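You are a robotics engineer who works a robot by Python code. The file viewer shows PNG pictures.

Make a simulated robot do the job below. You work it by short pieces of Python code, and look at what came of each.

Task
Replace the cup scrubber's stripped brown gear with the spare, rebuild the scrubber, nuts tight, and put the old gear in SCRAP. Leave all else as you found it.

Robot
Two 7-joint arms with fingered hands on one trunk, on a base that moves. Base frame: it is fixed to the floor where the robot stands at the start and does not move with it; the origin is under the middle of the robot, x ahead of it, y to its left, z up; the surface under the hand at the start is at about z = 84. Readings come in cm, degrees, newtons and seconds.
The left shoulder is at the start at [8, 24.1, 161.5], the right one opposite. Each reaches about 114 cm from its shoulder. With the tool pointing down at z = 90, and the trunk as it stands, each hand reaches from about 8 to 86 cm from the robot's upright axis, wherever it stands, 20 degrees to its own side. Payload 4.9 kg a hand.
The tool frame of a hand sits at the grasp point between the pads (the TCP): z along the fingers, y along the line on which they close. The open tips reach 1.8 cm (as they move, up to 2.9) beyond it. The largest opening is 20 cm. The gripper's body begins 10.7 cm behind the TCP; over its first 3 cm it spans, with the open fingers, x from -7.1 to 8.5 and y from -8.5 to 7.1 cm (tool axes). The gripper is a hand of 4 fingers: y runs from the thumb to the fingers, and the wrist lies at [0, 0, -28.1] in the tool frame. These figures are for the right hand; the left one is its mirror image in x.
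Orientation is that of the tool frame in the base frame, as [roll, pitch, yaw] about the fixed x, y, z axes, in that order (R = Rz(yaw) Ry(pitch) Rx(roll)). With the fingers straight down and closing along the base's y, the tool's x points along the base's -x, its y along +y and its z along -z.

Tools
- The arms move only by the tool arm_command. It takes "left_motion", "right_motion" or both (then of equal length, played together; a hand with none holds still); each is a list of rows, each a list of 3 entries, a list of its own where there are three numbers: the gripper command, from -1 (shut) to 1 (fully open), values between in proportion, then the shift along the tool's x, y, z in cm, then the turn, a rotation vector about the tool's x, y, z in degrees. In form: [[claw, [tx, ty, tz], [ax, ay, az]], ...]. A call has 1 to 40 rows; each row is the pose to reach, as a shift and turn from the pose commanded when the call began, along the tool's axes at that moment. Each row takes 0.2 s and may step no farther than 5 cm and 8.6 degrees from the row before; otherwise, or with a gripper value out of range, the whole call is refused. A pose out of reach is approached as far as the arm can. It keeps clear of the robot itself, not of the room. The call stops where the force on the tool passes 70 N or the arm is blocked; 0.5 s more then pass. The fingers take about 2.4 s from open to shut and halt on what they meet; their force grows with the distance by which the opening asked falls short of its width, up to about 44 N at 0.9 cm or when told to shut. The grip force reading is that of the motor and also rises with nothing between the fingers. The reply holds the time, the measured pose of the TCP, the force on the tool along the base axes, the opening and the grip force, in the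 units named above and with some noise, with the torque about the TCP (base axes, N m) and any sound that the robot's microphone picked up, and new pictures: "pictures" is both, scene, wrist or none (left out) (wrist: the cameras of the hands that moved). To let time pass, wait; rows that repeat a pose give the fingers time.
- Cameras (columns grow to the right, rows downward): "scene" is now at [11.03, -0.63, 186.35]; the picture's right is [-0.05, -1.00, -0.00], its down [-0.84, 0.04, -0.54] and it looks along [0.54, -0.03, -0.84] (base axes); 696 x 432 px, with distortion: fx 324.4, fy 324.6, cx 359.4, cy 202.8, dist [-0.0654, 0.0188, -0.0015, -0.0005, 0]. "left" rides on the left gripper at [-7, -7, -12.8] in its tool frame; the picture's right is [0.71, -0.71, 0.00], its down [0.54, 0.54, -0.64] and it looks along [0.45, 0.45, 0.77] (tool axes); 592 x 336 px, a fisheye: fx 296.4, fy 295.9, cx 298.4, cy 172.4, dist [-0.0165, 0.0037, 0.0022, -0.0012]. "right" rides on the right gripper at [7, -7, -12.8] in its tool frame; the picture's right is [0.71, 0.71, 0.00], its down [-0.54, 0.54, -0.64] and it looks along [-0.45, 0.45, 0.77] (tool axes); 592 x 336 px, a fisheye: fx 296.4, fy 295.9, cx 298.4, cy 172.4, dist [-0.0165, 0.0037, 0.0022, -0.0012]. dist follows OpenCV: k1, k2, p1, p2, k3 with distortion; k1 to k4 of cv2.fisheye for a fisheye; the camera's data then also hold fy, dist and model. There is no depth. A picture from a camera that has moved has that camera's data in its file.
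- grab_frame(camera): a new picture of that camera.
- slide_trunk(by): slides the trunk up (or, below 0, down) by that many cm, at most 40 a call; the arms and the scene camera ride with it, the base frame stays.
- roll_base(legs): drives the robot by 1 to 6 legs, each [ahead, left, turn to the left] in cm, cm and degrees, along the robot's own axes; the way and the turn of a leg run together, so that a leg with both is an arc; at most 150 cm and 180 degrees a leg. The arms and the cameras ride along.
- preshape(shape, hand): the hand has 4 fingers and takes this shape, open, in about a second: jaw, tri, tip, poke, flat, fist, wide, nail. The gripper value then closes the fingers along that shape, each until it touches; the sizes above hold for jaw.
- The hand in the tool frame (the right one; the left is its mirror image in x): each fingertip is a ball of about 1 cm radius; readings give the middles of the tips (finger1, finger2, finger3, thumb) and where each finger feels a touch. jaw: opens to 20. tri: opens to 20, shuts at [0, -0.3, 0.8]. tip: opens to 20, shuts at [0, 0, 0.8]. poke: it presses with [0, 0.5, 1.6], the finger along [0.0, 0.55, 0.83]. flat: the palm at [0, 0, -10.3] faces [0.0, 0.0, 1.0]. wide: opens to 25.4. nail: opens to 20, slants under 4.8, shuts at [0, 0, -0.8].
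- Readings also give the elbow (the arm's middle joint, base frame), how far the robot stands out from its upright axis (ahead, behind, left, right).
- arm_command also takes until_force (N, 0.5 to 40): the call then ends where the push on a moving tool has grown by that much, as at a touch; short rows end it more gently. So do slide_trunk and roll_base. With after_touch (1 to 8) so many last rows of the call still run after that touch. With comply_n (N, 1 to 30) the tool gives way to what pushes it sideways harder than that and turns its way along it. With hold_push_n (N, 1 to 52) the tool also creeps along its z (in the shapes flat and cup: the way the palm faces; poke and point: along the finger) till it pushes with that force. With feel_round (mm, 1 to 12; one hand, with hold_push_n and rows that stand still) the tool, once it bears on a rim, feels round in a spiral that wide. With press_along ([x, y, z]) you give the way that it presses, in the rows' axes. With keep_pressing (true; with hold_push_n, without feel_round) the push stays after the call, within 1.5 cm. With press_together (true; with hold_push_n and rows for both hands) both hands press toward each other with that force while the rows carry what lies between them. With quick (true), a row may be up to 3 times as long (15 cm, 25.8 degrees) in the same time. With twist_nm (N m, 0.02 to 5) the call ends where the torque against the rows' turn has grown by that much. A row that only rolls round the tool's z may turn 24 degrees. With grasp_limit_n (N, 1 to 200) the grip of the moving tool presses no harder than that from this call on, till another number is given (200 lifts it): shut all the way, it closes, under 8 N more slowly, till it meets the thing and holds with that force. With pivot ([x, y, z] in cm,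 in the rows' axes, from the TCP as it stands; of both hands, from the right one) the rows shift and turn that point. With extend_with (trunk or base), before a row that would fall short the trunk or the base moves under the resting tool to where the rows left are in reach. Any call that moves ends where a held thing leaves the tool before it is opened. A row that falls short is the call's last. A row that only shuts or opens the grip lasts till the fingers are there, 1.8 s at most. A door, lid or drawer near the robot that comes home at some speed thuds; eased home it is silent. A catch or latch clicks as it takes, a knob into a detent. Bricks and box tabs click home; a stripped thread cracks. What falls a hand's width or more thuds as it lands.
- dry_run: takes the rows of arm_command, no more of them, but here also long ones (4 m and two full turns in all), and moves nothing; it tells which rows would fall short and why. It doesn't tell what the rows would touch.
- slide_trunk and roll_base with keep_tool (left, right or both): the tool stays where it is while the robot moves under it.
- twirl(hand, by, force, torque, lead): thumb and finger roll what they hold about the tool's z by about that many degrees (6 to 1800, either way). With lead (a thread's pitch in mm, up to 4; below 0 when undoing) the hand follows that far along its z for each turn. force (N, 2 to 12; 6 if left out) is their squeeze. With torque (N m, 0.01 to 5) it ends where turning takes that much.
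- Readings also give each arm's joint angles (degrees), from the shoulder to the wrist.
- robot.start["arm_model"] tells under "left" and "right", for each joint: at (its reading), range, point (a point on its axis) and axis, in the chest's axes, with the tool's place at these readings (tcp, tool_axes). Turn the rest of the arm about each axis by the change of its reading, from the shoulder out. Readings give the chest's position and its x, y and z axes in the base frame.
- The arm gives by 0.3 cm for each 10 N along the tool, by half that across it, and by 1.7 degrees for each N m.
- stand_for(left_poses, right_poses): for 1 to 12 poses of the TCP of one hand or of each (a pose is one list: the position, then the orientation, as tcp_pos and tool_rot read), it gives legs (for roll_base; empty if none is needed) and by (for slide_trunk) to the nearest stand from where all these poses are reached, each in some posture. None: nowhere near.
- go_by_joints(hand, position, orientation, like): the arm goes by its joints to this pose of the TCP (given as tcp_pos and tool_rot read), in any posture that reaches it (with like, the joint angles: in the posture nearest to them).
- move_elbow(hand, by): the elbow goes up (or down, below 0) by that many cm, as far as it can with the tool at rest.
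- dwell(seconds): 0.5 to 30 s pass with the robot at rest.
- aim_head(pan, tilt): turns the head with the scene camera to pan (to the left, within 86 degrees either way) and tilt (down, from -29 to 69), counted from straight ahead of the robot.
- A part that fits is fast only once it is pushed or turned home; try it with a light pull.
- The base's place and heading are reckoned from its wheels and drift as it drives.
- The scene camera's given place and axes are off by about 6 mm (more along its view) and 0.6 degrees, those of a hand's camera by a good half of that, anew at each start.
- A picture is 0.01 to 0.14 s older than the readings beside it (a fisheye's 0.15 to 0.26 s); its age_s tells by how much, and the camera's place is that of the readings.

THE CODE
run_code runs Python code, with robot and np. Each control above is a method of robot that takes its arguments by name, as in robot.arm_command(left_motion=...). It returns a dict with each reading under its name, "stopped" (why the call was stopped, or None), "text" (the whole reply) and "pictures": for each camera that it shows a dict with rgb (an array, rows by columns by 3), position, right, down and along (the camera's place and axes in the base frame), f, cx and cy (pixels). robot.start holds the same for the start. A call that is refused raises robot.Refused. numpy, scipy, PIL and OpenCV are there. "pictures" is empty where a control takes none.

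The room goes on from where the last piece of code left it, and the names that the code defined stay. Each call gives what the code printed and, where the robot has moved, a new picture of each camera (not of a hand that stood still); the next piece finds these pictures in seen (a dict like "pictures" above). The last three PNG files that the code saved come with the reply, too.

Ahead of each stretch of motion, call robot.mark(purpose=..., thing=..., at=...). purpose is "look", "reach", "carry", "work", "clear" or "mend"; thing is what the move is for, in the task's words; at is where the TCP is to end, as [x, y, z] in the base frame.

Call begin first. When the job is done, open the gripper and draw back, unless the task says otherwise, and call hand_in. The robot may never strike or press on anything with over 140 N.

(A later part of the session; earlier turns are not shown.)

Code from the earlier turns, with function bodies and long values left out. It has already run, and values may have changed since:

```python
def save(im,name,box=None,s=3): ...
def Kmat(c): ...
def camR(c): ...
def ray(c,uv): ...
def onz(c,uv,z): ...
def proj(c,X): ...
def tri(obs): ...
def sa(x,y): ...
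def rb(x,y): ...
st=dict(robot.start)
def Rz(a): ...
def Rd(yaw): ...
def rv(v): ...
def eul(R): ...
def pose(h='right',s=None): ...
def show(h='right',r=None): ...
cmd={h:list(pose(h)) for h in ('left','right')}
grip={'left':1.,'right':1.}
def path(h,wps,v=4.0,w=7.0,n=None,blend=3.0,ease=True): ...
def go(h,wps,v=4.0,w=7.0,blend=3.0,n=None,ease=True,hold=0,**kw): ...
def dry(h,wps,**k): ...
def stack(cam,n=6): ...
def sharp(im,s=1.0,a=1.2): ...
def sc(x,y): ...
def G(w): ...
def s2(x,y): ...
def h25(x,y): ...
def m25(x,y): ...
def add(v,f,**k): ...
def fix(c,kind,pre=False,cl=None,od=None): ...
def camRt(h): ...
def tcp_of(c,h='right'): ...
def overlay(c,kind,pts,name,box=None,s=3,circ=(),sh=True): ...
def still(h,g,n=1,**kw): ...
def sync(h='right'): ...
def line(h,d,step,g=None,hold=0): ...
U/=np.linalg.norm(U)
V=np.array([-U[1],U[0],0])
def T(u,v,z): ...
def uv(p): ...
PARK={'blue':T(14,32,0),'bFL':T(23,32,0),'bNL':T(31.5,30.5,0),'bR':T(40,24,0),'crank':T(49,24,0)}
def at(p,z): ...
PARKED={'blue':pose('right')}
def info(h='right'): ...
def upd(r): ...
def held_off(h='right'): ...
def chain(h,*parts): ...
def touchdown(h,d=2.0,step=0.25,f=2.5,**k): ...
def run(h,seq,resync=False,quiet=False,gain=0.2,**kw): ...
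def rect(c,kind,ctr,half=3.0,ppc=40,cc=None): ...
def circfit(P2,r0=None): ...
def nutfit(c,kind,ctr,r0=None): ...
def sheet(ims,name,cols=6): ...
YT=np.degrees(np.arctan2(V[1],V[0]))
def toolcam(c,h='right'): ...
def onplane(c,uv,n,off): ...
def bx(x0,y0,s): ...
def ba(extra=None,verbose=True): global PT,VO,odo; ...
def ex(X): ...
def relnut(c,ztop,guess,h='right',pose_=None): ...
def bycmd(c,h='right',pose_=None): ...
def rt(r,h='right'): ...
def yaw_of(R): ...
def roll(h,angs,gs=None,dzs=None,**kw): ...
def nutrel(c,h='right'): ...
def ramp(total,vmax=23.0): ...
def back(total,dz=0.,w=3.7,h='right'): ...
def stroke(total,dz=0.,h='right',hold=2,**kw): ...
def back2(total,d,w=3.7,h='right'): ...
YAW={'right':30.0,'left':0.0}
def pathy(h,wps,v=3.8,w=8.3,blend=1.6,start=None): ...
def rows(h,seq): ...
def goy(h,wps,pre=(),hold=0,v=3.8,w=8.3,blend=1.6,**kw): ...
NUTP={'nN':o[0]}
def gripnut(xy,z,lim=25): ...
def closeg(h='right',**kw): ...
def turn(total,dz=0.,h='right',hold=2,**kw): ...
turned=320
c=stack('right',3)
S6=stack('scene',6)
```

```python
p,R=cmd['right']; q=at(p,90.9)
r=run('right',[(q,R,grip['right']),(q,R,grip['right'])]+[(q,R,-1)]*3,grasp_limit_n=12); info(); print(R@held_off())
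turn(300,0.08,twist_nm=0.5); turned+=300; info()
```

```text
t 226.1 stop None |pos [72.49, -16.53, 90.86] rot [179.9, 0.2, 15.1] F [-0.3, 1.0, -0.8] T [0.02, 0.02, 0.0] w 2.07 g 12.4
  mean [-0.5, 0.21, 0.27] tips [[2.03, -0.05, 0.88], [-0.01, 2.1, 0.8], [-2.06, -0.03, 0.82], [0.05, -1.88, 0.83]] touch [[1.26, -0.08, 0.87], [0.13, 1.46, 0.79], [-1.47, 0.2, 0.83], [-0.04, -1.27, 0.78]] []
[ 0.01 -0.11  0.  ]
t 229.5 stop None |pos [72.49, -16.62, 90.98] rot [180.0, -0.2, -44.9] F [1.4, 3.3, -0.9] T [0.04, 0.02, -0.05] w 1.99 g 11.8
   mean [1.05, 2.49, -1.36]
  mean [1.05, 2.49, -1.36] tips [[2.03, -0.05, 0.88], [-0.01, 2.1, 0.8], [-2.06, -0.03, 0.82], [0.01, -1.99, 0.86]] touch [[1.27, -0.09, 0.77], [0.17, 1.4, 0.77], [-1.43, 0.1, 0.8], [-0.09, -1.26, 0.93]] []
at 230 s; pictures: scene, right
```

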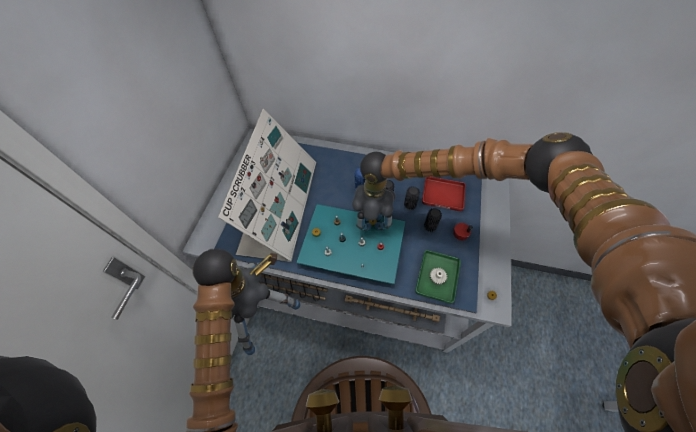

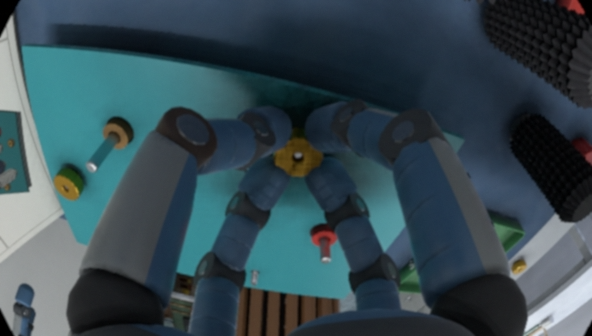

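```python
def cycle(zgrip,dz=0.25,total=300,shift=(0,0)):
    global turned
    p,R=cmd['right']; d=np.array([shift[0],shift[1],zgrip-p[2]]); dl=R.T@d
    a=ramp(-total); w=G(3.6)
    rws=[[w,[0,0,0],[0,0,0]],[w,dl.tolist(),[0,0,0]]]+[[w,dl.tolist(),[0,0,-float(x)]] for x in a]+[[w,dl.tolist(),[0,0,-float(a[-1])]]]
    r=upd(robot.arm_command(right_motion=rws,pictures='wrist')); grip['right']=w
    assert not r['stopped'],r['stopped']
    cmd['right']=[p+d,R@Rz(total)]
    c=stack('right',2); m=nutrel(c); print('nut',turned,np.round(m[0],2),m[1],np.round(m[2],3),cmd['right'][0])
    stroke(total,dz,twist_nm=0.5); turned+=total; F=np.array(st['right_mean force']); print('   mean',F,'tips z',np.array(st['right_fingertips'])[:,2].mean().round(2))
    return F,c
ims=[]
for i in range(3):
    F,c=cycle(90.93+0.03*i); ims.append(sharp(c['rgbf'])[110:200,250:350])
    if np.linalg.norm(F)<1.2 or F[2]>5: break
save(np.hstack(ims),'a.png',None,4)
```

```text
nut 620 90.49 [-0.02  0.01] 1.376 [ 72.41 -16.59  90.93]
t 239.0 stop None |pos [72.46, -16.57, 91.12] rot [179.7, -0.1, -44.7] F [-3.1, -0.7, -3.5] T [0.0, 0.0, -0.06] w 2.38 g 11.9
   mean [-2.9  -0.32 -4.27] tips z 0.72
nut 920 90.64 [-0.01  0.  ] 1.368 [ 72.41 -16.59  90.96]
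t 248.8 stop None |pos [72.48, -16.62, 91.27] rot [179.9, 0.0, -44.7] F [0.7, 0.5, -0.6] T [0.01, -0.02, 0.0] w 2.09 g 8.3
   mean [-0.05  0.27 -0.67] tips z 0.8
at 249 s; pictures: scene, right, a.png
```

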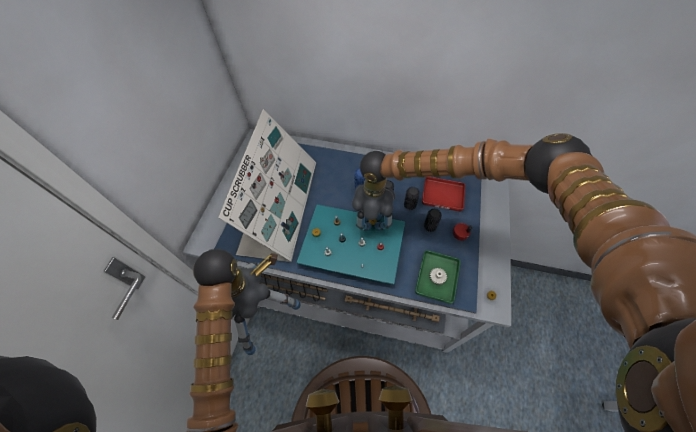

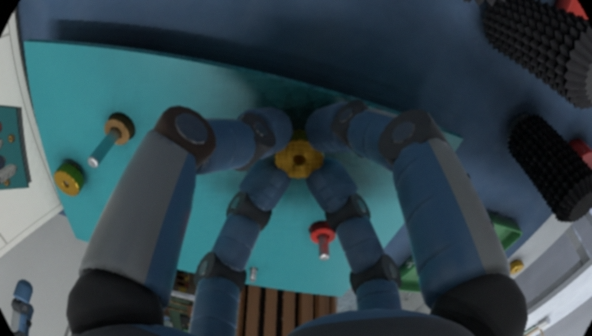

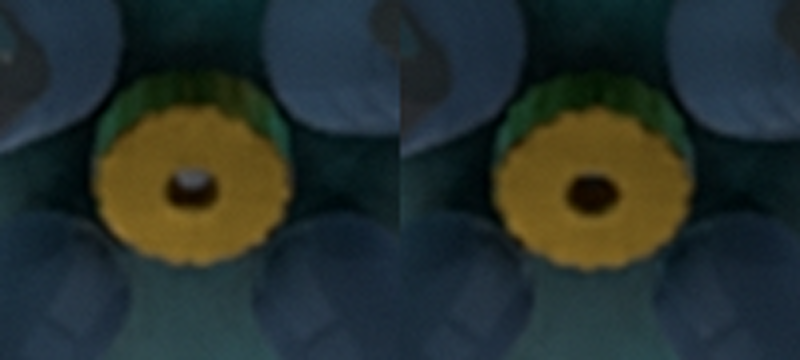

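```python
r=run('right',line('right',[0,0,1.2],0.3,hold=1),until_force=3); info()
c=stack('right',2); save(np.clip(sharp(c['rgbf'])[90:220,230:370]*1.5,0,255).astype(np.uint8),'a.png',None,4)
```

```text
resid [-0.04 -0.01 -0.08] cam [-0.21 -0.18  0.2 ]
t 250.0 stop None |pos [72.37, -16.6, 92.33] rot [179.8, 0.0, -44.8] F [-0.6, 0.2, -0.7] T [0.01, 0.0, 0.01] w 2.08 g 8.5
  mean None tips [[2.03, 0.0, 0.78], [-0.01, 2.12, 0.79], [-2.14, -0.05, 0.89], [-0.03, -1.81, 0.83]] touch [[1.32, -0.01, 0.76], [-0.07, 1.38, 0.67], [-1.41, 0.17, 0.72], [-0.07, -1.25, 0.78]] []
at 250 s; pictures: scene, right, a.png
```

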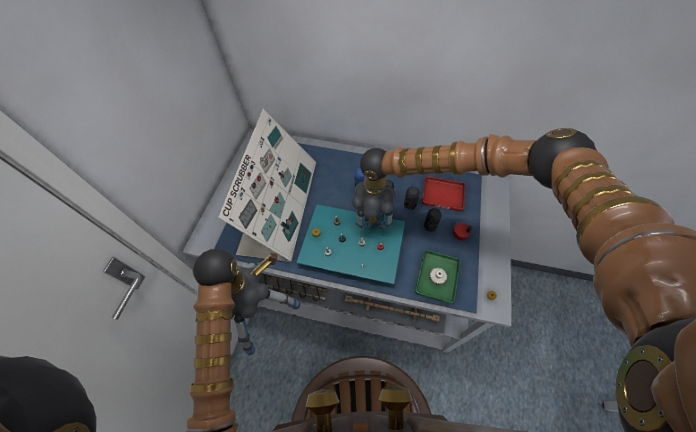

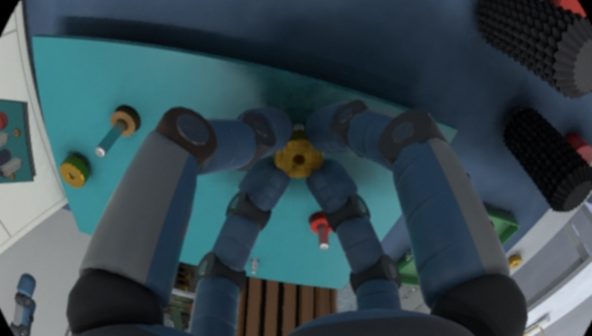

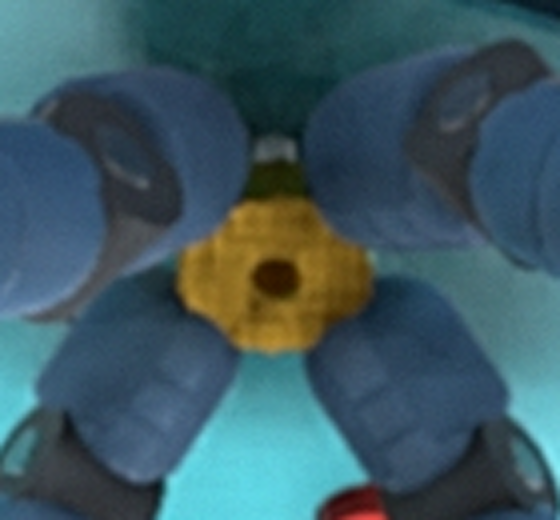

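```python
def parknut(k,via):
    p=cmd['right'][0]; YAW['right']=135
    robot.mark(purpose='carry',thing={'nF':'far nut','nL':'left nut'}[k],at=at(PARK[k],86).tolist())
    goy('right',[(at(p,97.5),None,None)]+via+[(at(PARK[k],92),30,None),(at(PARK[k],86.7),None,None)],pre=line('right',[0,0,0.6],0.6)); info()
    assert st['right_width']>1.8
    touchdown('right',d=1.2,step=0.2)
    PARKED[k]=(cmd['right'][0].copy(),cmd['right'][1])
    robot.mark(purpose='clear',thing={'nF':'far nut','nL':'left nut'}[k],at=at(PARK[k],92).tolist())
    still('right',G(3.8),2,quiet=True)
    c=stack('right',2); o,im=relnut(c,85.4,PARK[k]); print('parked nut',o, cmd['right'][0]); NUTP[k]=o[0]
    save(sharp(c['rgbf'])[90:220,230:370],'a.png',None,4)
parknut('nF',[(T(55,11,97),45,None)])
b=PT['nL']; p=cmd['right'][0]
robot.mark(purpose='reach',thing='left nut',at=at(b,90.9).tolist())
r=goy('right',[(at(p,91),None,None),(T(55,10,97.5),10,None),(at(b,97.5),-140,G(3.9)),(at(b,91.5),-155,None)],hold=1,gain=0.35)
print(st['right_joint angles'],st['right_elbow'])
c=stack('right',3); o,im=relnut(c,90.45,b); print(o,o[0]-cmd['right'][0])
overlay(bycmd(c),'right',[b],'b.png',(200,60,400,240),4,circ=[(b,1.37)])
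```

```text
resid [0.13 0.05 0.04] cam [ 0.06 -0.05  0.26]
t 254.6 stop None |pos [53.23, -54.25, 86.74] rot [179.9, 0.0, -150.0] F [0.1, -0.9, -0.5] T [0.02, 0.0, 0.01] w 2.08 g 7.9
  mean None tips [[2.03, 0.0, 0.78], [-0.05, 2.1, 0.81], [-2.14, -0.05, 0.89], [-0.03, -1.81, 0.83]] touch [[1.34, -0.04, 0.79], [0.02, 1.38, 0.77], [-1.32, 0.12, 0.85], [-0.12, -1.22, 0.76]] []
t 256.3 stop stopped in row 6 (right hand): the force on the tool changed by as much as was asked; the commanded pose now lies on the row's line, as far along as the tool got |pos [53.12, -54.31, 86.06] rot [179.9, 0.0, -150.0] F [0.2, 0.1, 0.3] T [0.0, 0.0, 0.01] w 2.15 g 9.6
parked nut (array([ 53.14, -53.96,  85.4 ]), np.float64(1.486811131778574), np.float64(0.03502457695127603)) [ 53.12 -54.3   86.09]
  resid [ 0.04 -0.12 -0.24] cam [ 0.09 -0.35 -0.11]
t 263.9 stop None |pos [69.7, 1.96, 91.26] rot [179.9, 0.2, 25.0] F [0.9, -0.3, 0.3] T [0.0, 0.01, 0.01] w 3.89 g 0.0
[-5.5, 31.0, -49.7, 66.4, 23.1, -87.9, 114.9] [41.69, -28.46, 124.99]
(array([69.58,  2.14, 90.45]), np.float64(1.3935696979469336), np.float64(0.032048621201384186)) [-0.1   0.15 -0.99]
at 264 s; pictures: scene, right, a.png, b.png
```

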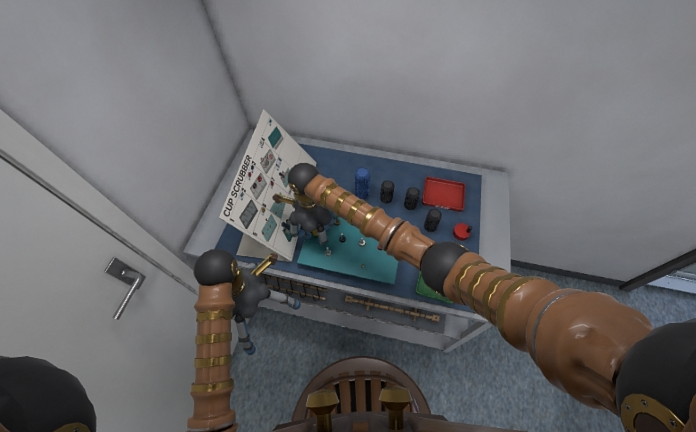

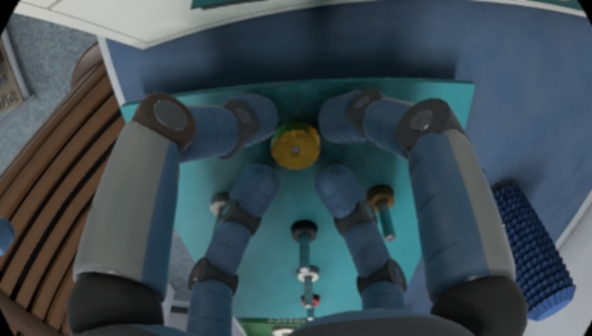

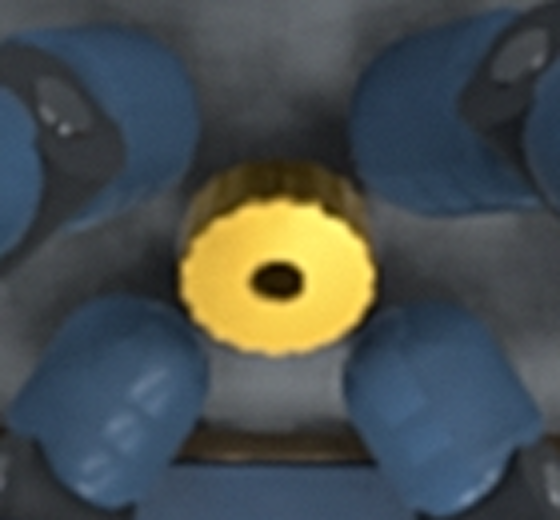

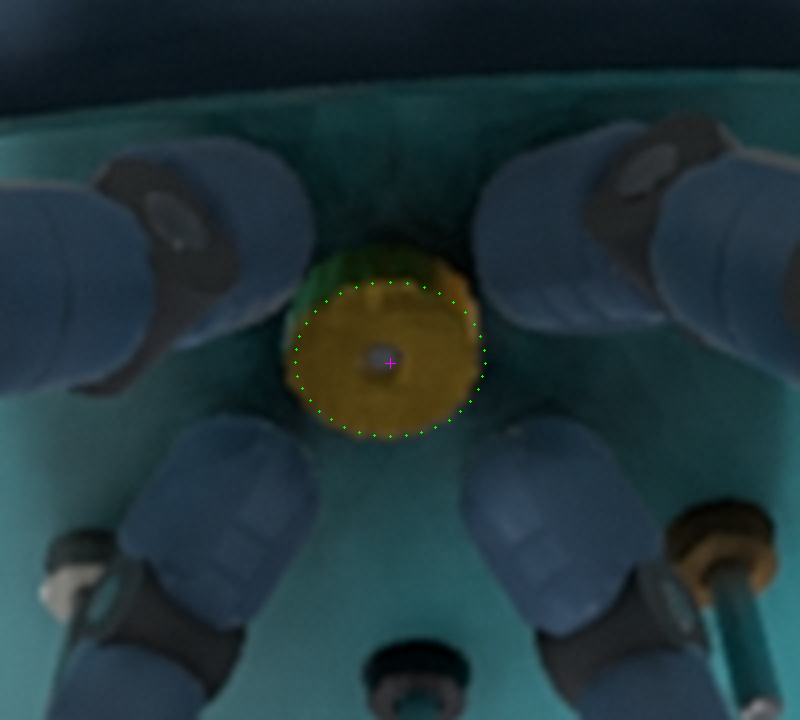

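```python
gripnut([69.56,2.11],90.97,12); print(cmd['right'][1]@held_off())
robot.mark(purpose='work',thing='left nut (unscrew)',at=(cmd['right'][0]+[0,0,0.5]).tolist())
off=cmd['right'][1]@held_off()
if np.linalg.norm(off)<0.16 and st['right_mean force'][2]<3:
    a=[3,8,16]+list(16+np.array(ramp(269)))
    r=roll('right',a+[a[-1]]*2,dzs=list(np.array(a+[a[-1]]*2)/285*0.08),twist_nm=0.5); info(); turned=285
    print(st['right_joint angles'])
```

```text
t 265.9 stop None |pos [69.65, 2.09, 90.78] rot [179.9, 0.2, 24.9] F [-0.5, 0.4, 0.3] T [0.04, 0.0, -0.06] w 2.3 g 12.0
  mean [-0.33, 0.36, 0.08] tips [[2.09, 0.06, 0.76], [-0.02, 2.11, 0.68], [-2.03, -0.04, 0.76], [0.08, -2.14, 0.79]] touch [[1.32, -0.22, 0.79], [0.15, 1.32, 0.84], [-1.27, 0.27, 0.84], [-0.19, -1.47, 0.75]] []
[0.02 0.03 0.  ]
t 269.6 stop None |pos [69.64, 2.18, 90.76] rot [180.0, -0.3, -49.6] F [-3.5, 0.2, 0.3] T [0.04, 0.02, -0.02] w 2.32 g 12.0
  mean [-2.99, -0.3, -0.02] tips [[2.08, 0.08, 0.86], [-0.01, 2.06, 0.86], [-1.96, -0.06, 0.82], [0.03, -1.97, 0.79]] touch [[1.41, -0.1, 0.83], [0.12, 1.33, 0.73], [-1.28, 0.09, 0.79], [-0.22, -1.27, 0.77]] []
[3.2, 57.4, -102.7, 65.9, 62.9, -67.2, -148.4]
at 270 s; pictures: scene, right
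```

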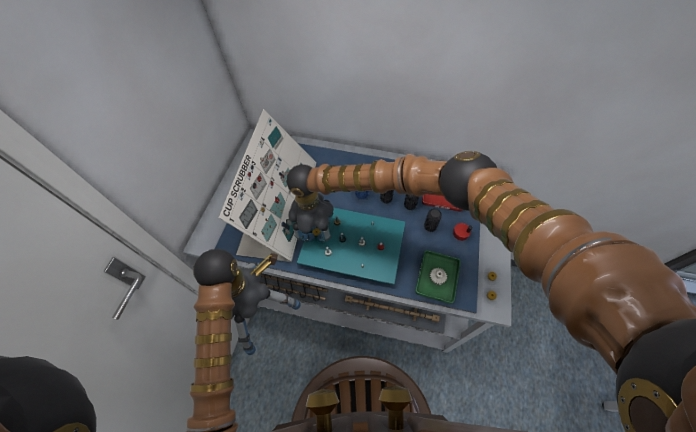

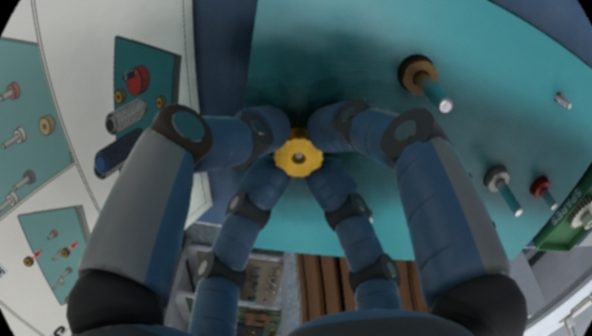

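```python
ims=[]
for i in range(4):
    F,c=cycle(91.0+0.04*i,dz=0.1 if i==0 else 0.25,total=285,shift=(-0.03,0) if i==0 else (0,0)); ims.append(sharp(c['rgbf'])[110:200,250:350])
    if (np.linalg.norm(F)<1.2 and turned>900) or F[2]>5: break
save(np.hstack(ims),'a.png',None,3)
```

```text
nut 285 90.45 [-0.  0.] 1.398 [69.53  2.11 91.  ]
t 278.6 stop None |pos [69.49, 2.19, 90.88] rot [179.7, 0.0, -49.8] F [1.4, -0.8, -1.0] T [-0.04, -0.01, -0.06] w 2.2 g 11.8
   mean [ 0.77  0.54 -1.75] tips z 0.73
nut 570 90.68 [ 0.06 -0.02] 1.383 [69.53  2.11 91.04]
t 287.5 stop None |pos [69.46, 2.29, 90.86] rot [179.9, 0.0, -49.7] F [-1.9, 0.4, -1.1] T [-0.01, 0.05, -0.02] w 2.34 g 11.7
   mean [-1.87  0.73 -0.78] tips z 0.78
nut 855 90.73 [ 0.08 -0.03] 1.384 [69.53  2.11 91.08]
t 296.9 stop None |pos [69.66, 2.31, 91.17] rot [179.8, -0.3, -49.9] F [0.3, -0.3, 0.1] T [0.02, -0.02, -0.03] w 2.53 g 8.6
   mean [ 0.21  0.06 -0.44] tips z 0.74
at 297 s; pictures: scene, right, a.png
```

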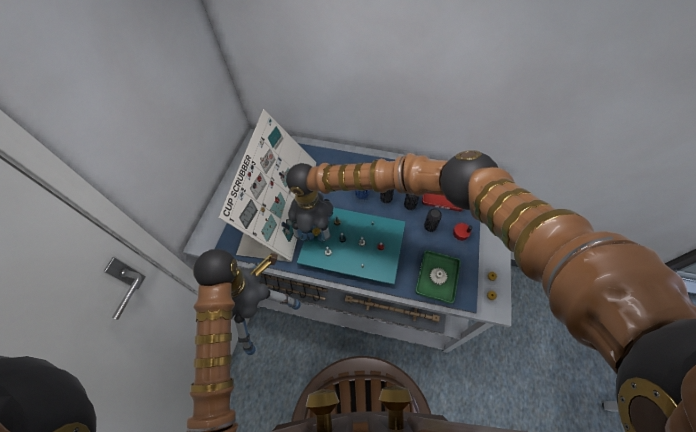

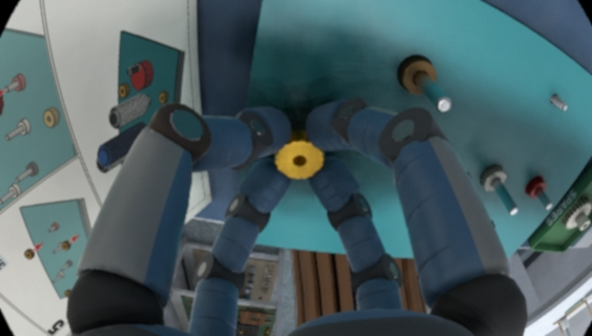

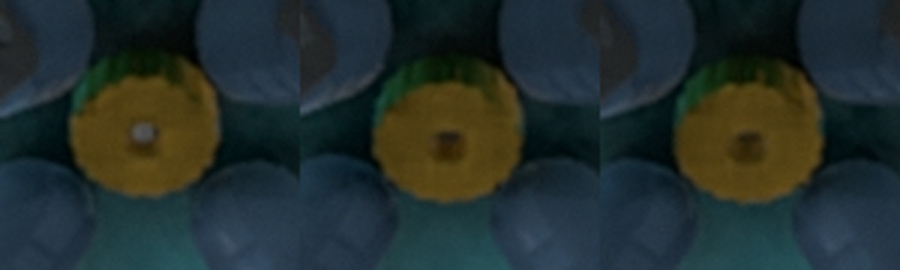

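```python
r=run('right',line('right',[0,0,1.2],0.3,hold=1),until_force=3); info()
assert not r['stopped'] and st['right_width']>1.9
def parknut(k,via,y0=135):
    p=cmd['right'][0]; YAW['right']=y0
    robot.mark(purpose='carry',thing={'nF':'far nut','nL':'left nut'}[k],at=at(PARK[k],86).tolist())
    goy('right',[(at(p,97.5),None,None)]+via+[(at(PARK[k],92),30,None),(at(PARK[k],86.7),None,None)],pre=line('right',[0,0,0.6],0.6)); info()
    assert st['right_width']>1.8
    touchdown('right',d=1.2,step=0.2)
    PARKED[k]=(cmd['right'][0].copy(),cmd['right'][1])
    robot.mark(purpose='clear',thing={'nF':'far nut','nL':'left nut'}[k],at=at(PARK[k],92).tolist())
    still('right',G(3.8),2,quiet=True)
    c=stack('right',2); o,im=relnut(c,85.4,PARK[k]); print('parked nut',o, cmd['right'][0]); NUTP[k]=o[0]
    save(sharp(c['rgbf'])[90:220,230:370],'a.png',None,4)
parknut('nL',[(T(57,15,97.5),40,None)],130)
S7=stack('scene',8); overlay(S7,'scene',[PT[k] for k in ('cNL','cFL','cFR','cNR','pNL','pFL','pC','pB')],'b.png',(295,195,415,290),9)
```

```text
resid [ 0.05  0.11 -0.26] cam [-0.23 -0.12 -0.03]
t 298.1 stop None |pos [69.58, 2.22, 92.27] rot [179.8, -0.3, -50.0] F [-0.8, -0.2, -1.0] T [0.0, -0.01, -0.01] w 2.53 g 8.0
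  mean None tips [[2.13, 0.01, 0.82], [-0.1, 2.17, 0.81], [-2.19, -0.04, 0.66], [0.01, -2.12, 0.65]] touch [[1.37, 0.2, 0.84], [-0.1, 1.51, 0.79], [-1.4, 0.04, 0.67], [-0.06, -1.29, 0.74]] []
  resid [ 0.11  0.01 -0.02] cam [0.06 0.15 0.05]
t 303.3 stop None |pos [59.46, -56.06, 86.68] rot [-179.9, 0.0, -150.1] F [0.9, 1.0, -0.7] T [-0.01, -0.03, -0.02] w 2.49 g 8.3
  mean None tips [[2.06, -0.04, 0.65], [-0.06, 2.06, 0.71], [-2.08, 0.0, 0.68], [0.02, -2.04, 0.7]] touch [[1.27, 0.15, 0.78], [-0.11, 1.22, 0.66], [-1.4, -0.07, 0.61], [0.05, -1.37, 0.64]] []
t 304.9 stop stopped in row 6 (right hand): the force on the tool changed by as much as was asked; the commanded pose now lies on the row's line, as far along as the tool got |pos [59.39, -56.02, 85.93] rot [-179.9, 0.0, -150.1] F [-0.8, -0.4, 0.1] T [0.04, 0.02, 0.02] w 2.61 g 9.2
parked nut (array([ 59.49, -55.97,  85.4 ]), np.float64(1.4671066235252486), np.float64(0.034897099914942276)) [ 59.37 -56.06  85.9 ]
at 306 s; pictures: scene, right, a.png, b.png
```

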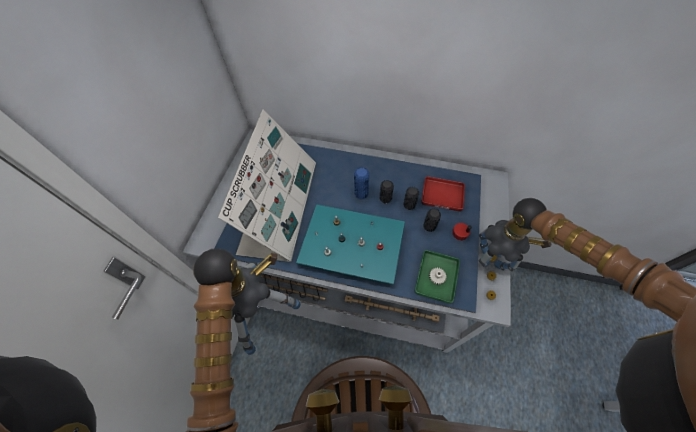

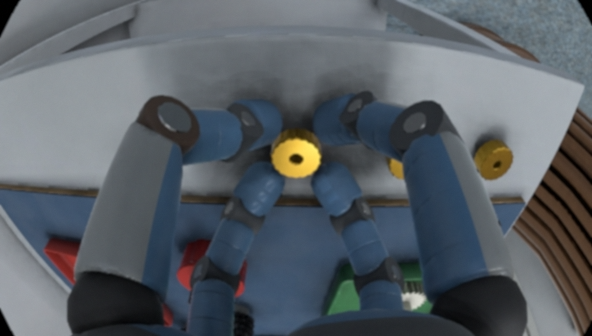

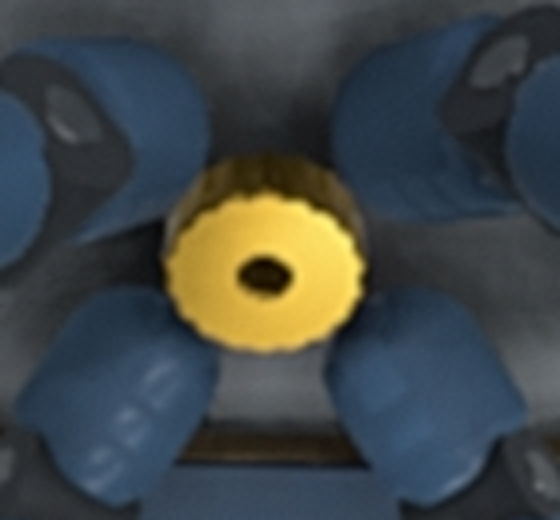

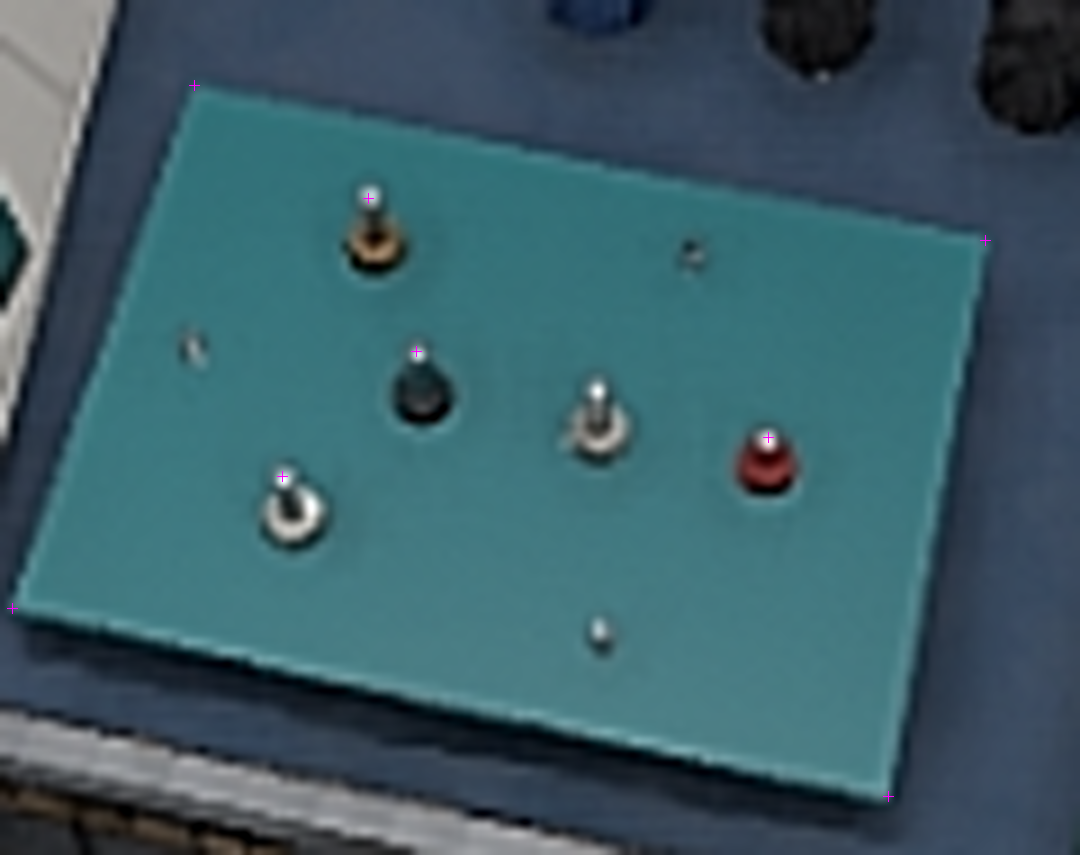

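```python
def run2(sl,sr,gain=0.3,**kw):
    n=max(len(sl),len(sr)); sl=sl+[sl[-1]]*(n-len(sl)); sr=sr+[sr[-1]]*(n-len(sr))
    kw.setdefault('pictures','wrist')
    r=upd(robot.arm_command(left_motion=rows('left',sl),right_motion=rows('right',sr),**kw))
    for h,s in (('left',sl),('right',sr)):
        grip[h]=s[-1][2]
        if r['stopped']: sync(h)
        else:
            cmd[h]=[np.array(s[-1][0]),s[-1][1]]; e=pose(h)[0]-cmd[h][0]; print(h,'resid',e); cmd[h][0]=cmd[h][0]+gain*e
        show(h)
    return r
def sy(h,wps,**k):
    s=pathy(h,wps,**k); return [(p,Rd(y),g) for p,y,g in s]
LC=(PT['cNL']+PT['cNR']+PT['cFL']+PT['cFR'])/4; print(LC,uv(LC))
YL=YT-90+8
robot.mark(purpose='reach',thing='lid',at=at(LC,89.3).tolist())
r=upd(robot.preshape(shape='wide',hand='left')); grip['left']=1.; show('left'); info('left')
sync('left'); cmd['left'][1]=cmd['left'][1]
YAW['left']=0; YAW['right']=30
sl=sy('left',[([48,3,99.5],-45,None),(at(LC,99.5),YL,None),(at(LC,94),None,None)],blend=2.5)
p=cmd['right'][0]
sr=sy('right',[(at(p,92),None,None),(T(50,11,99),None,G(9))],v=2.0)
print(len(sl),len(sr))
print(robot.dry_run(left_motion=rows('left',sl))['text'])
```

```text
[66.31 -9.76 89.04] [15.55 11.07 89.04]
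t 307.2 stop None |pos [44.53, 17.9, 96.01] rot [-180.0, -0.1, 180.0] F [-0.3, -0.1, -0.4] T [0.04, 0.03, 0.0] w 25.1 g 0.1
  mean None tips [[-13.81, 0.01, -0.94], [0.04, 13.78, -0.88], [13.8, -0.01, -0.87], [0.0, -13.69, -1.14]] touch None []
15 13
every row is in reach
left fingertips at the last pose, as now bent (base frame): [[64.4, -23.4, 94.9], [79.9, -11.6, 94.9], [68.2, 4.0, 94.9], [52.7, -7.8, 95.1]]
at 307 s; pictures: scene, left
```

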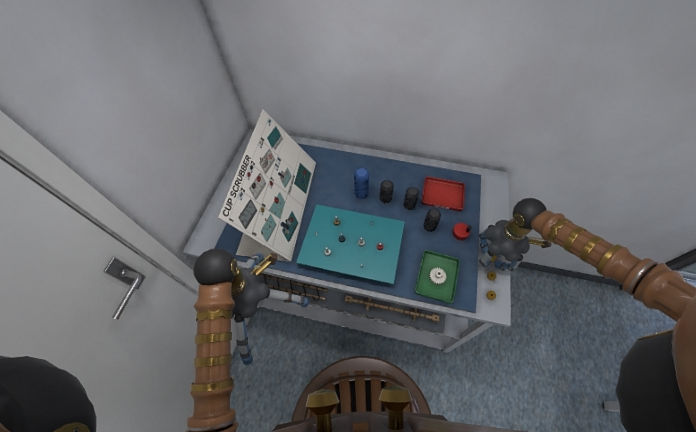

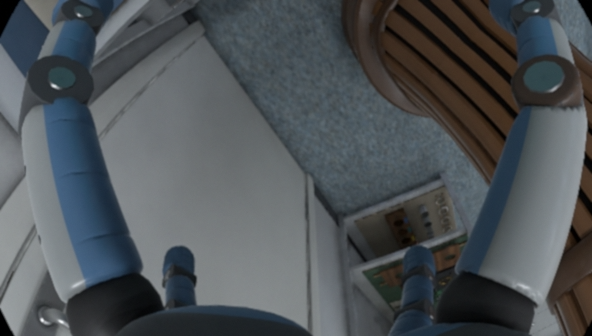

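```python
r=run2(sl+[sl[-1]]*2,sr); YAW['left']=YL
print(st['left_joint angles'],st['left_elbow'])
L1=stack('left',4); H27=stack('right',4)
overlay(bycmd(L1,'left'),'left',[PT[k] for k in ('pC','pR','pB','pNL','pFL','cFL','cFR','cNL','cNR')]+[at(PT[k],90.3) for k in ('nL','nF','nN')],'a.png',None,2.5)
overlay(H27,'right',[],'b.png',None,2.5)
```

```text
left resid [-0.13  0.22  0.19]
t 311.4 stop None |pos [66.18, -9.54, 94.19] rot [-179.9, -0.2, 82.3] F [-0.1, 0.1, -0.6] T [-0.02, 0.01, 0.03] w 25.42 g 0.1
right resid [ 0.2   0.26 -0.11]
t 311.4 stop None |pos [57.05, -42.63, 98.89] rot [-179.9, 0.0, -150.1] F [0.6, 0.2, 0.1] T [-0.02, -0.01, 0.0] w 9.02 g 0.0
[-22.0, 11.8, -4.4, 88.9, 0.8, -100.7, 18.8] [28.86, 8.85, 118.82]
at 311 s; pictures: scene, right, left, a.png, b.png
```

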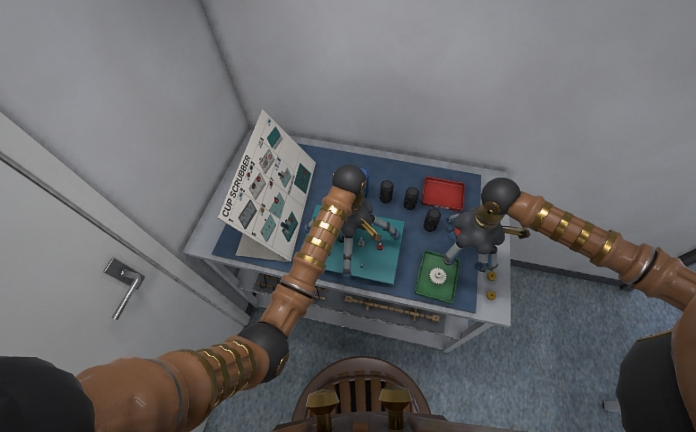

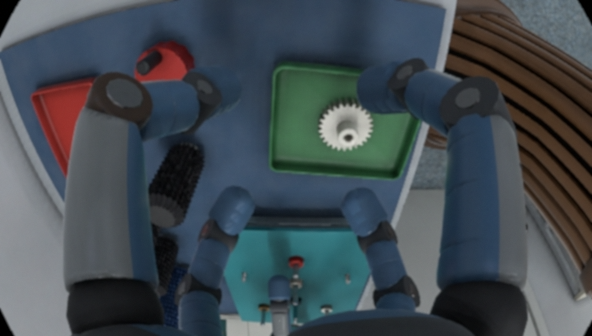

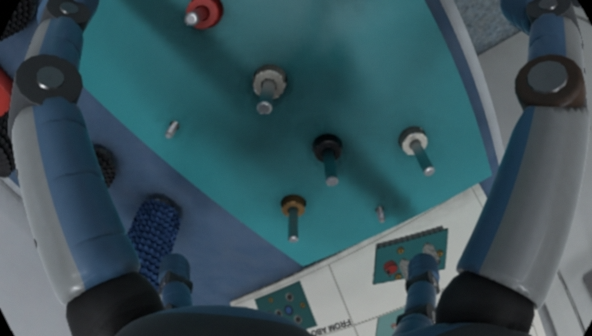

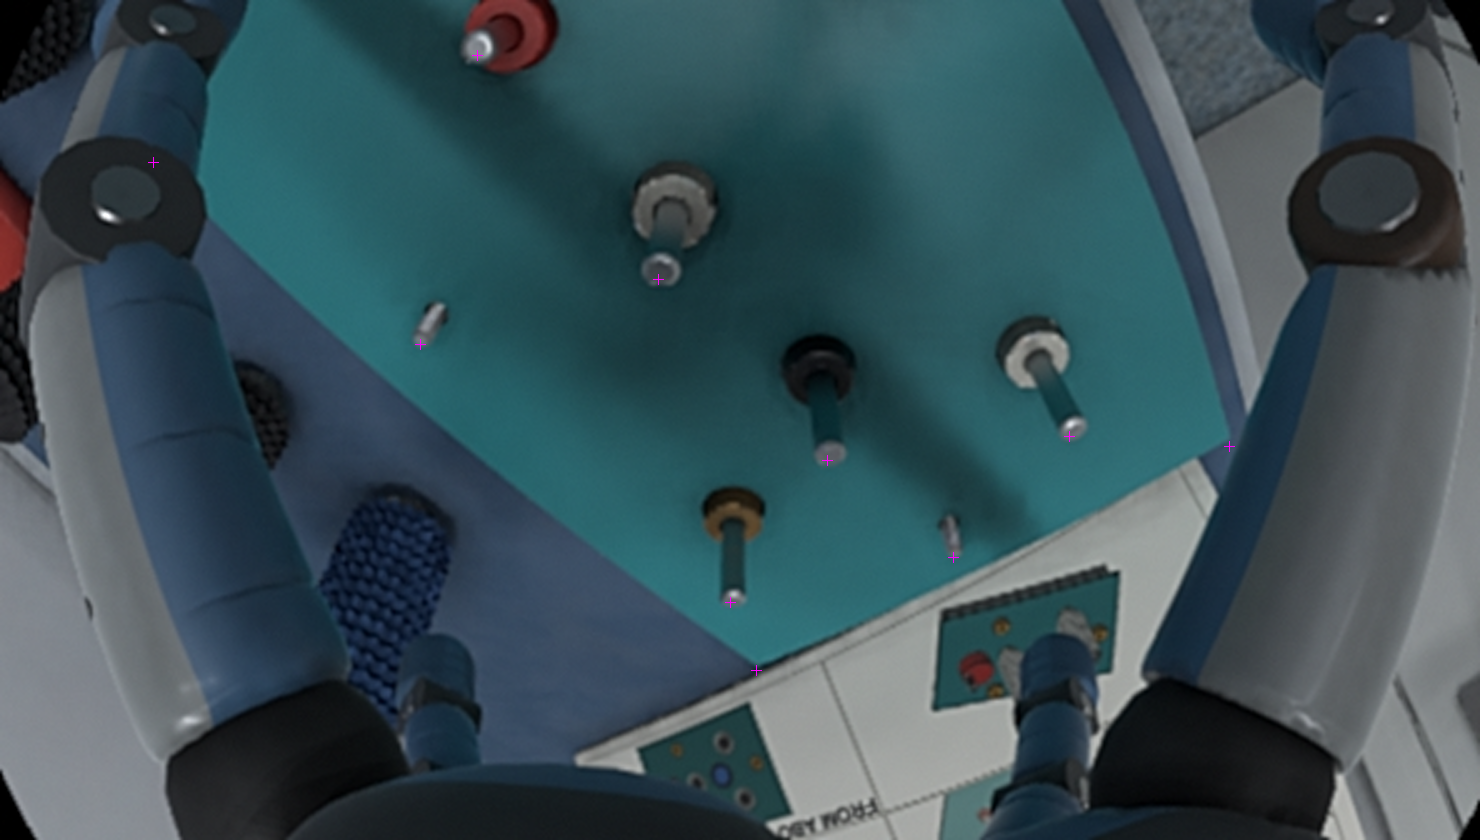

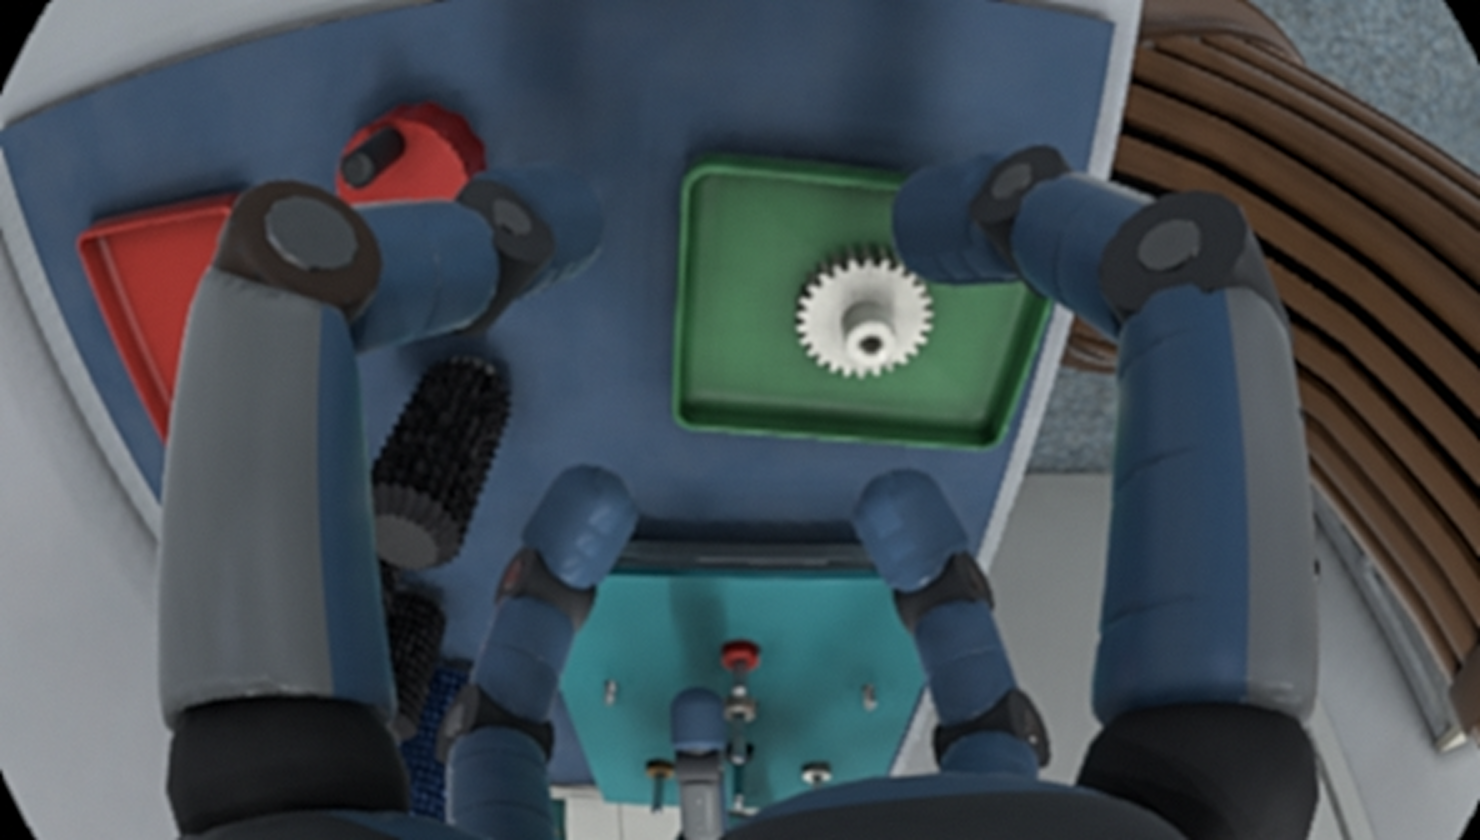

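```python
cc=fix(H27,'right')
for a in [(750,577),(750,571)]: 
    print('lid edge',[uv(onz(cc,h25(*a),z)).round(2) for z in (89.05,88.6)])
print('base foot',uv(onz(cc,h25(750,543),85)))
cmd['left'][0]=cmd['left'][0]+[-0.03,0.05,0.08]
seq=chain('left',lambda:line('left',at(LC,90.0)-cmd['left'][0],1.5),lambda:line('left',[0,0,-1.4],0.15))
r=run('left',seq,until_force=2.5); info('left')
```

```text
lid edge [array([31.38, 10.42, 89.05]), array([30.83, 10.41, 88.6 ])]
lid edge [array([31.84, 10.43, 89.05]), array([31.3 , 10.42, 88.6 ])]
base foot [29.37 10.39 85.  ]
t 315.8 stop stopped in row 13 (left hand): the force on the tool changed by as much as was asked; the commanded pose now lies on the row's line, as far along as the tool got |pos [66.36, -9.75, 88.67] rot [-179.9, -0.1, 82.3] F [-0.2, 0.1, 0.8] T [-0.05, 0.0, -0.01] w 25.42 g 0.1
  mean None tips [[-13.94, -0.02, -0.96], [0.04, 13.78, -0.88], [13.91, -0.06, -0.82], [-0.01, -13.64, -1.2]] touch [[-13.95, 0.07, -0.08], None, [13.77, -0.06, -0.04], None] []
at 316 s; pictures: scene, left
```

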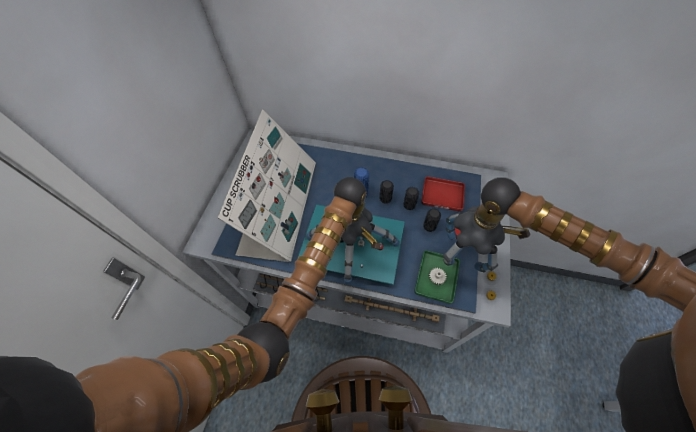

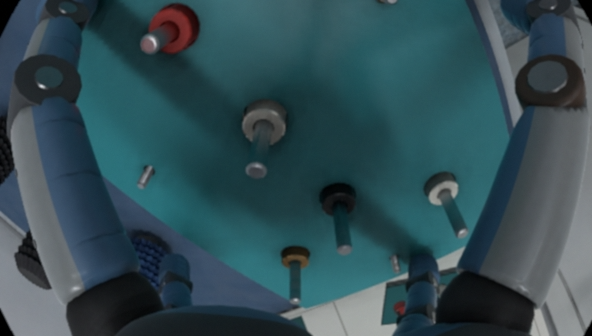

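```python
r=still('left',-1,4,grasp_limit_n=20); info('left')
L2=stack('left',3); H28=stack('right',3); S8=stack('scene',6)
overlay(S8,'scene',[PT[k] for k in ('cNL','cFL','cFR','cNR')],'a.png',(295,180,415,290),8)
overlay(H28,'right',[],'b.png',(200,190,400,336),5)
```

```text
t 318.3 stop None |pos [66.92, -10.01, 89.83] rot [-180.0, 0.0, 82.0] F [3.2, -0.9, 26.9] T [-0.01, 0.46, -0.05] w 21.07 g 5.3
  mean [0.94, -0.48, 10.42] tips [[-11.21, -0.03, 0.35], [-0.05, 11.29, 0.55], [11.38, -0.01, 0.2], [-0.05, -11.35, 0.38]] touch [[-11.88, 0.2, 1.22], [0.02, 10.68, 1.1], [12.13, 0.1, 1.04], [0.0, -11.48, 1.22]] []
at 318 s; pictures: scene, left, a.png, b.png
```

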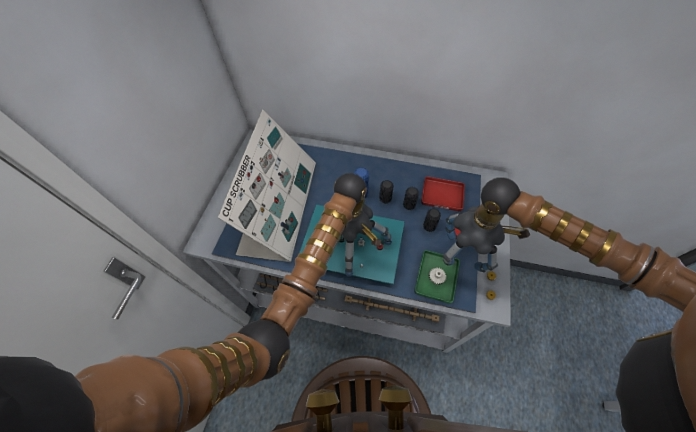

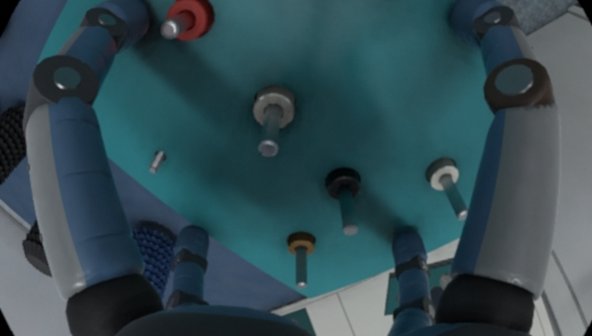

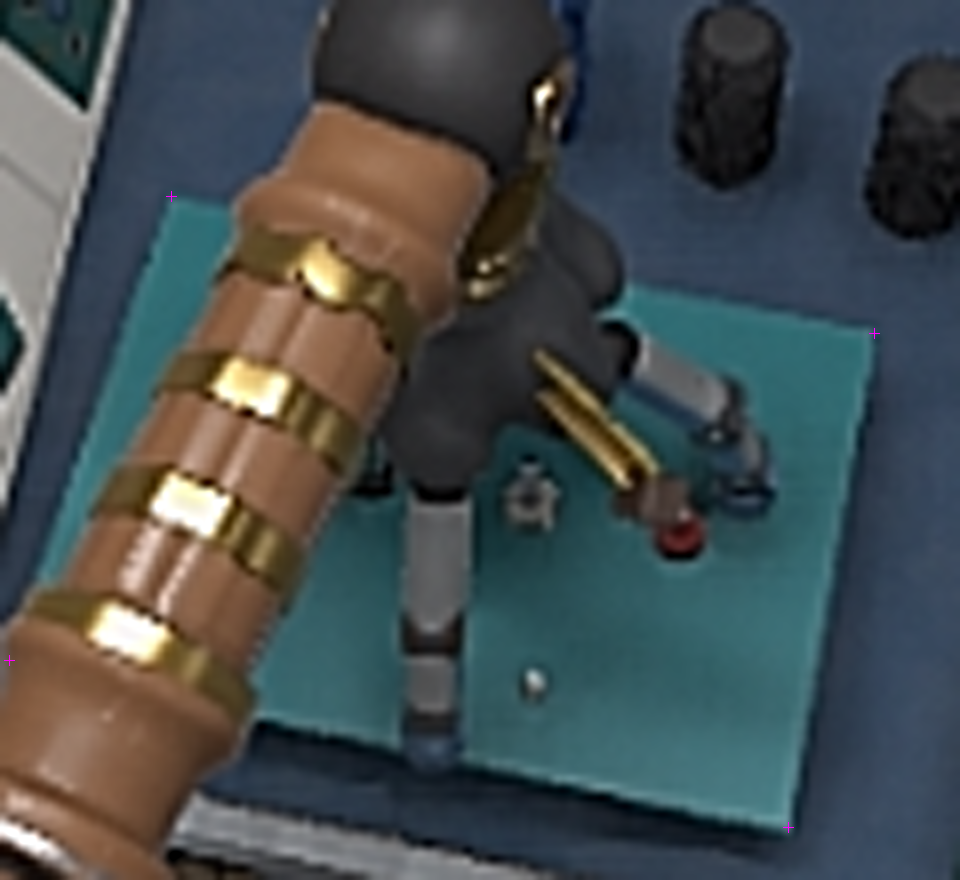

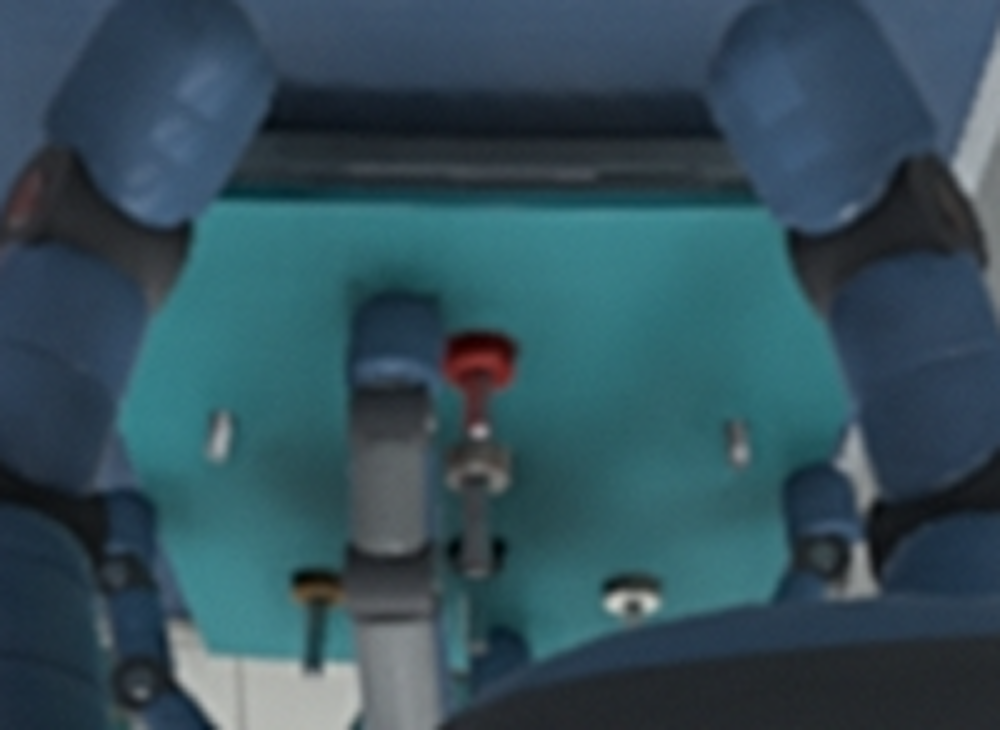

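```python
def GW(w): return w/12.7-1
Rlid=rv(V*10)@Rd(YT-90)
print('tool z',Rlid[:,2]@U,'finger1 dir',(-Rlid[:,0])@U,(-Rlid[:,0])[2])
plid=at(LC,88.65)+4.75*U
robot.mark(purpose='mend',thing='lid (grip by three edges)',at=plid.tolist())
p=cmd['left'][0]
seq=path('left',[(at(p,91.5),None,1.0),(at(plid,92.3),Rlid,1.0),(plid,None,None)],v=1.8,w=4,blend=0.9)
seq=[(a,b,1.0) for a,b,c in seq]
print(len(seq))
```

```text
tool z -0.17364817766693033 finger1 dir 0.9848077530122081 -0.1736481776669303
17
at 318 s; pictures: none, as the robot has not moved
```

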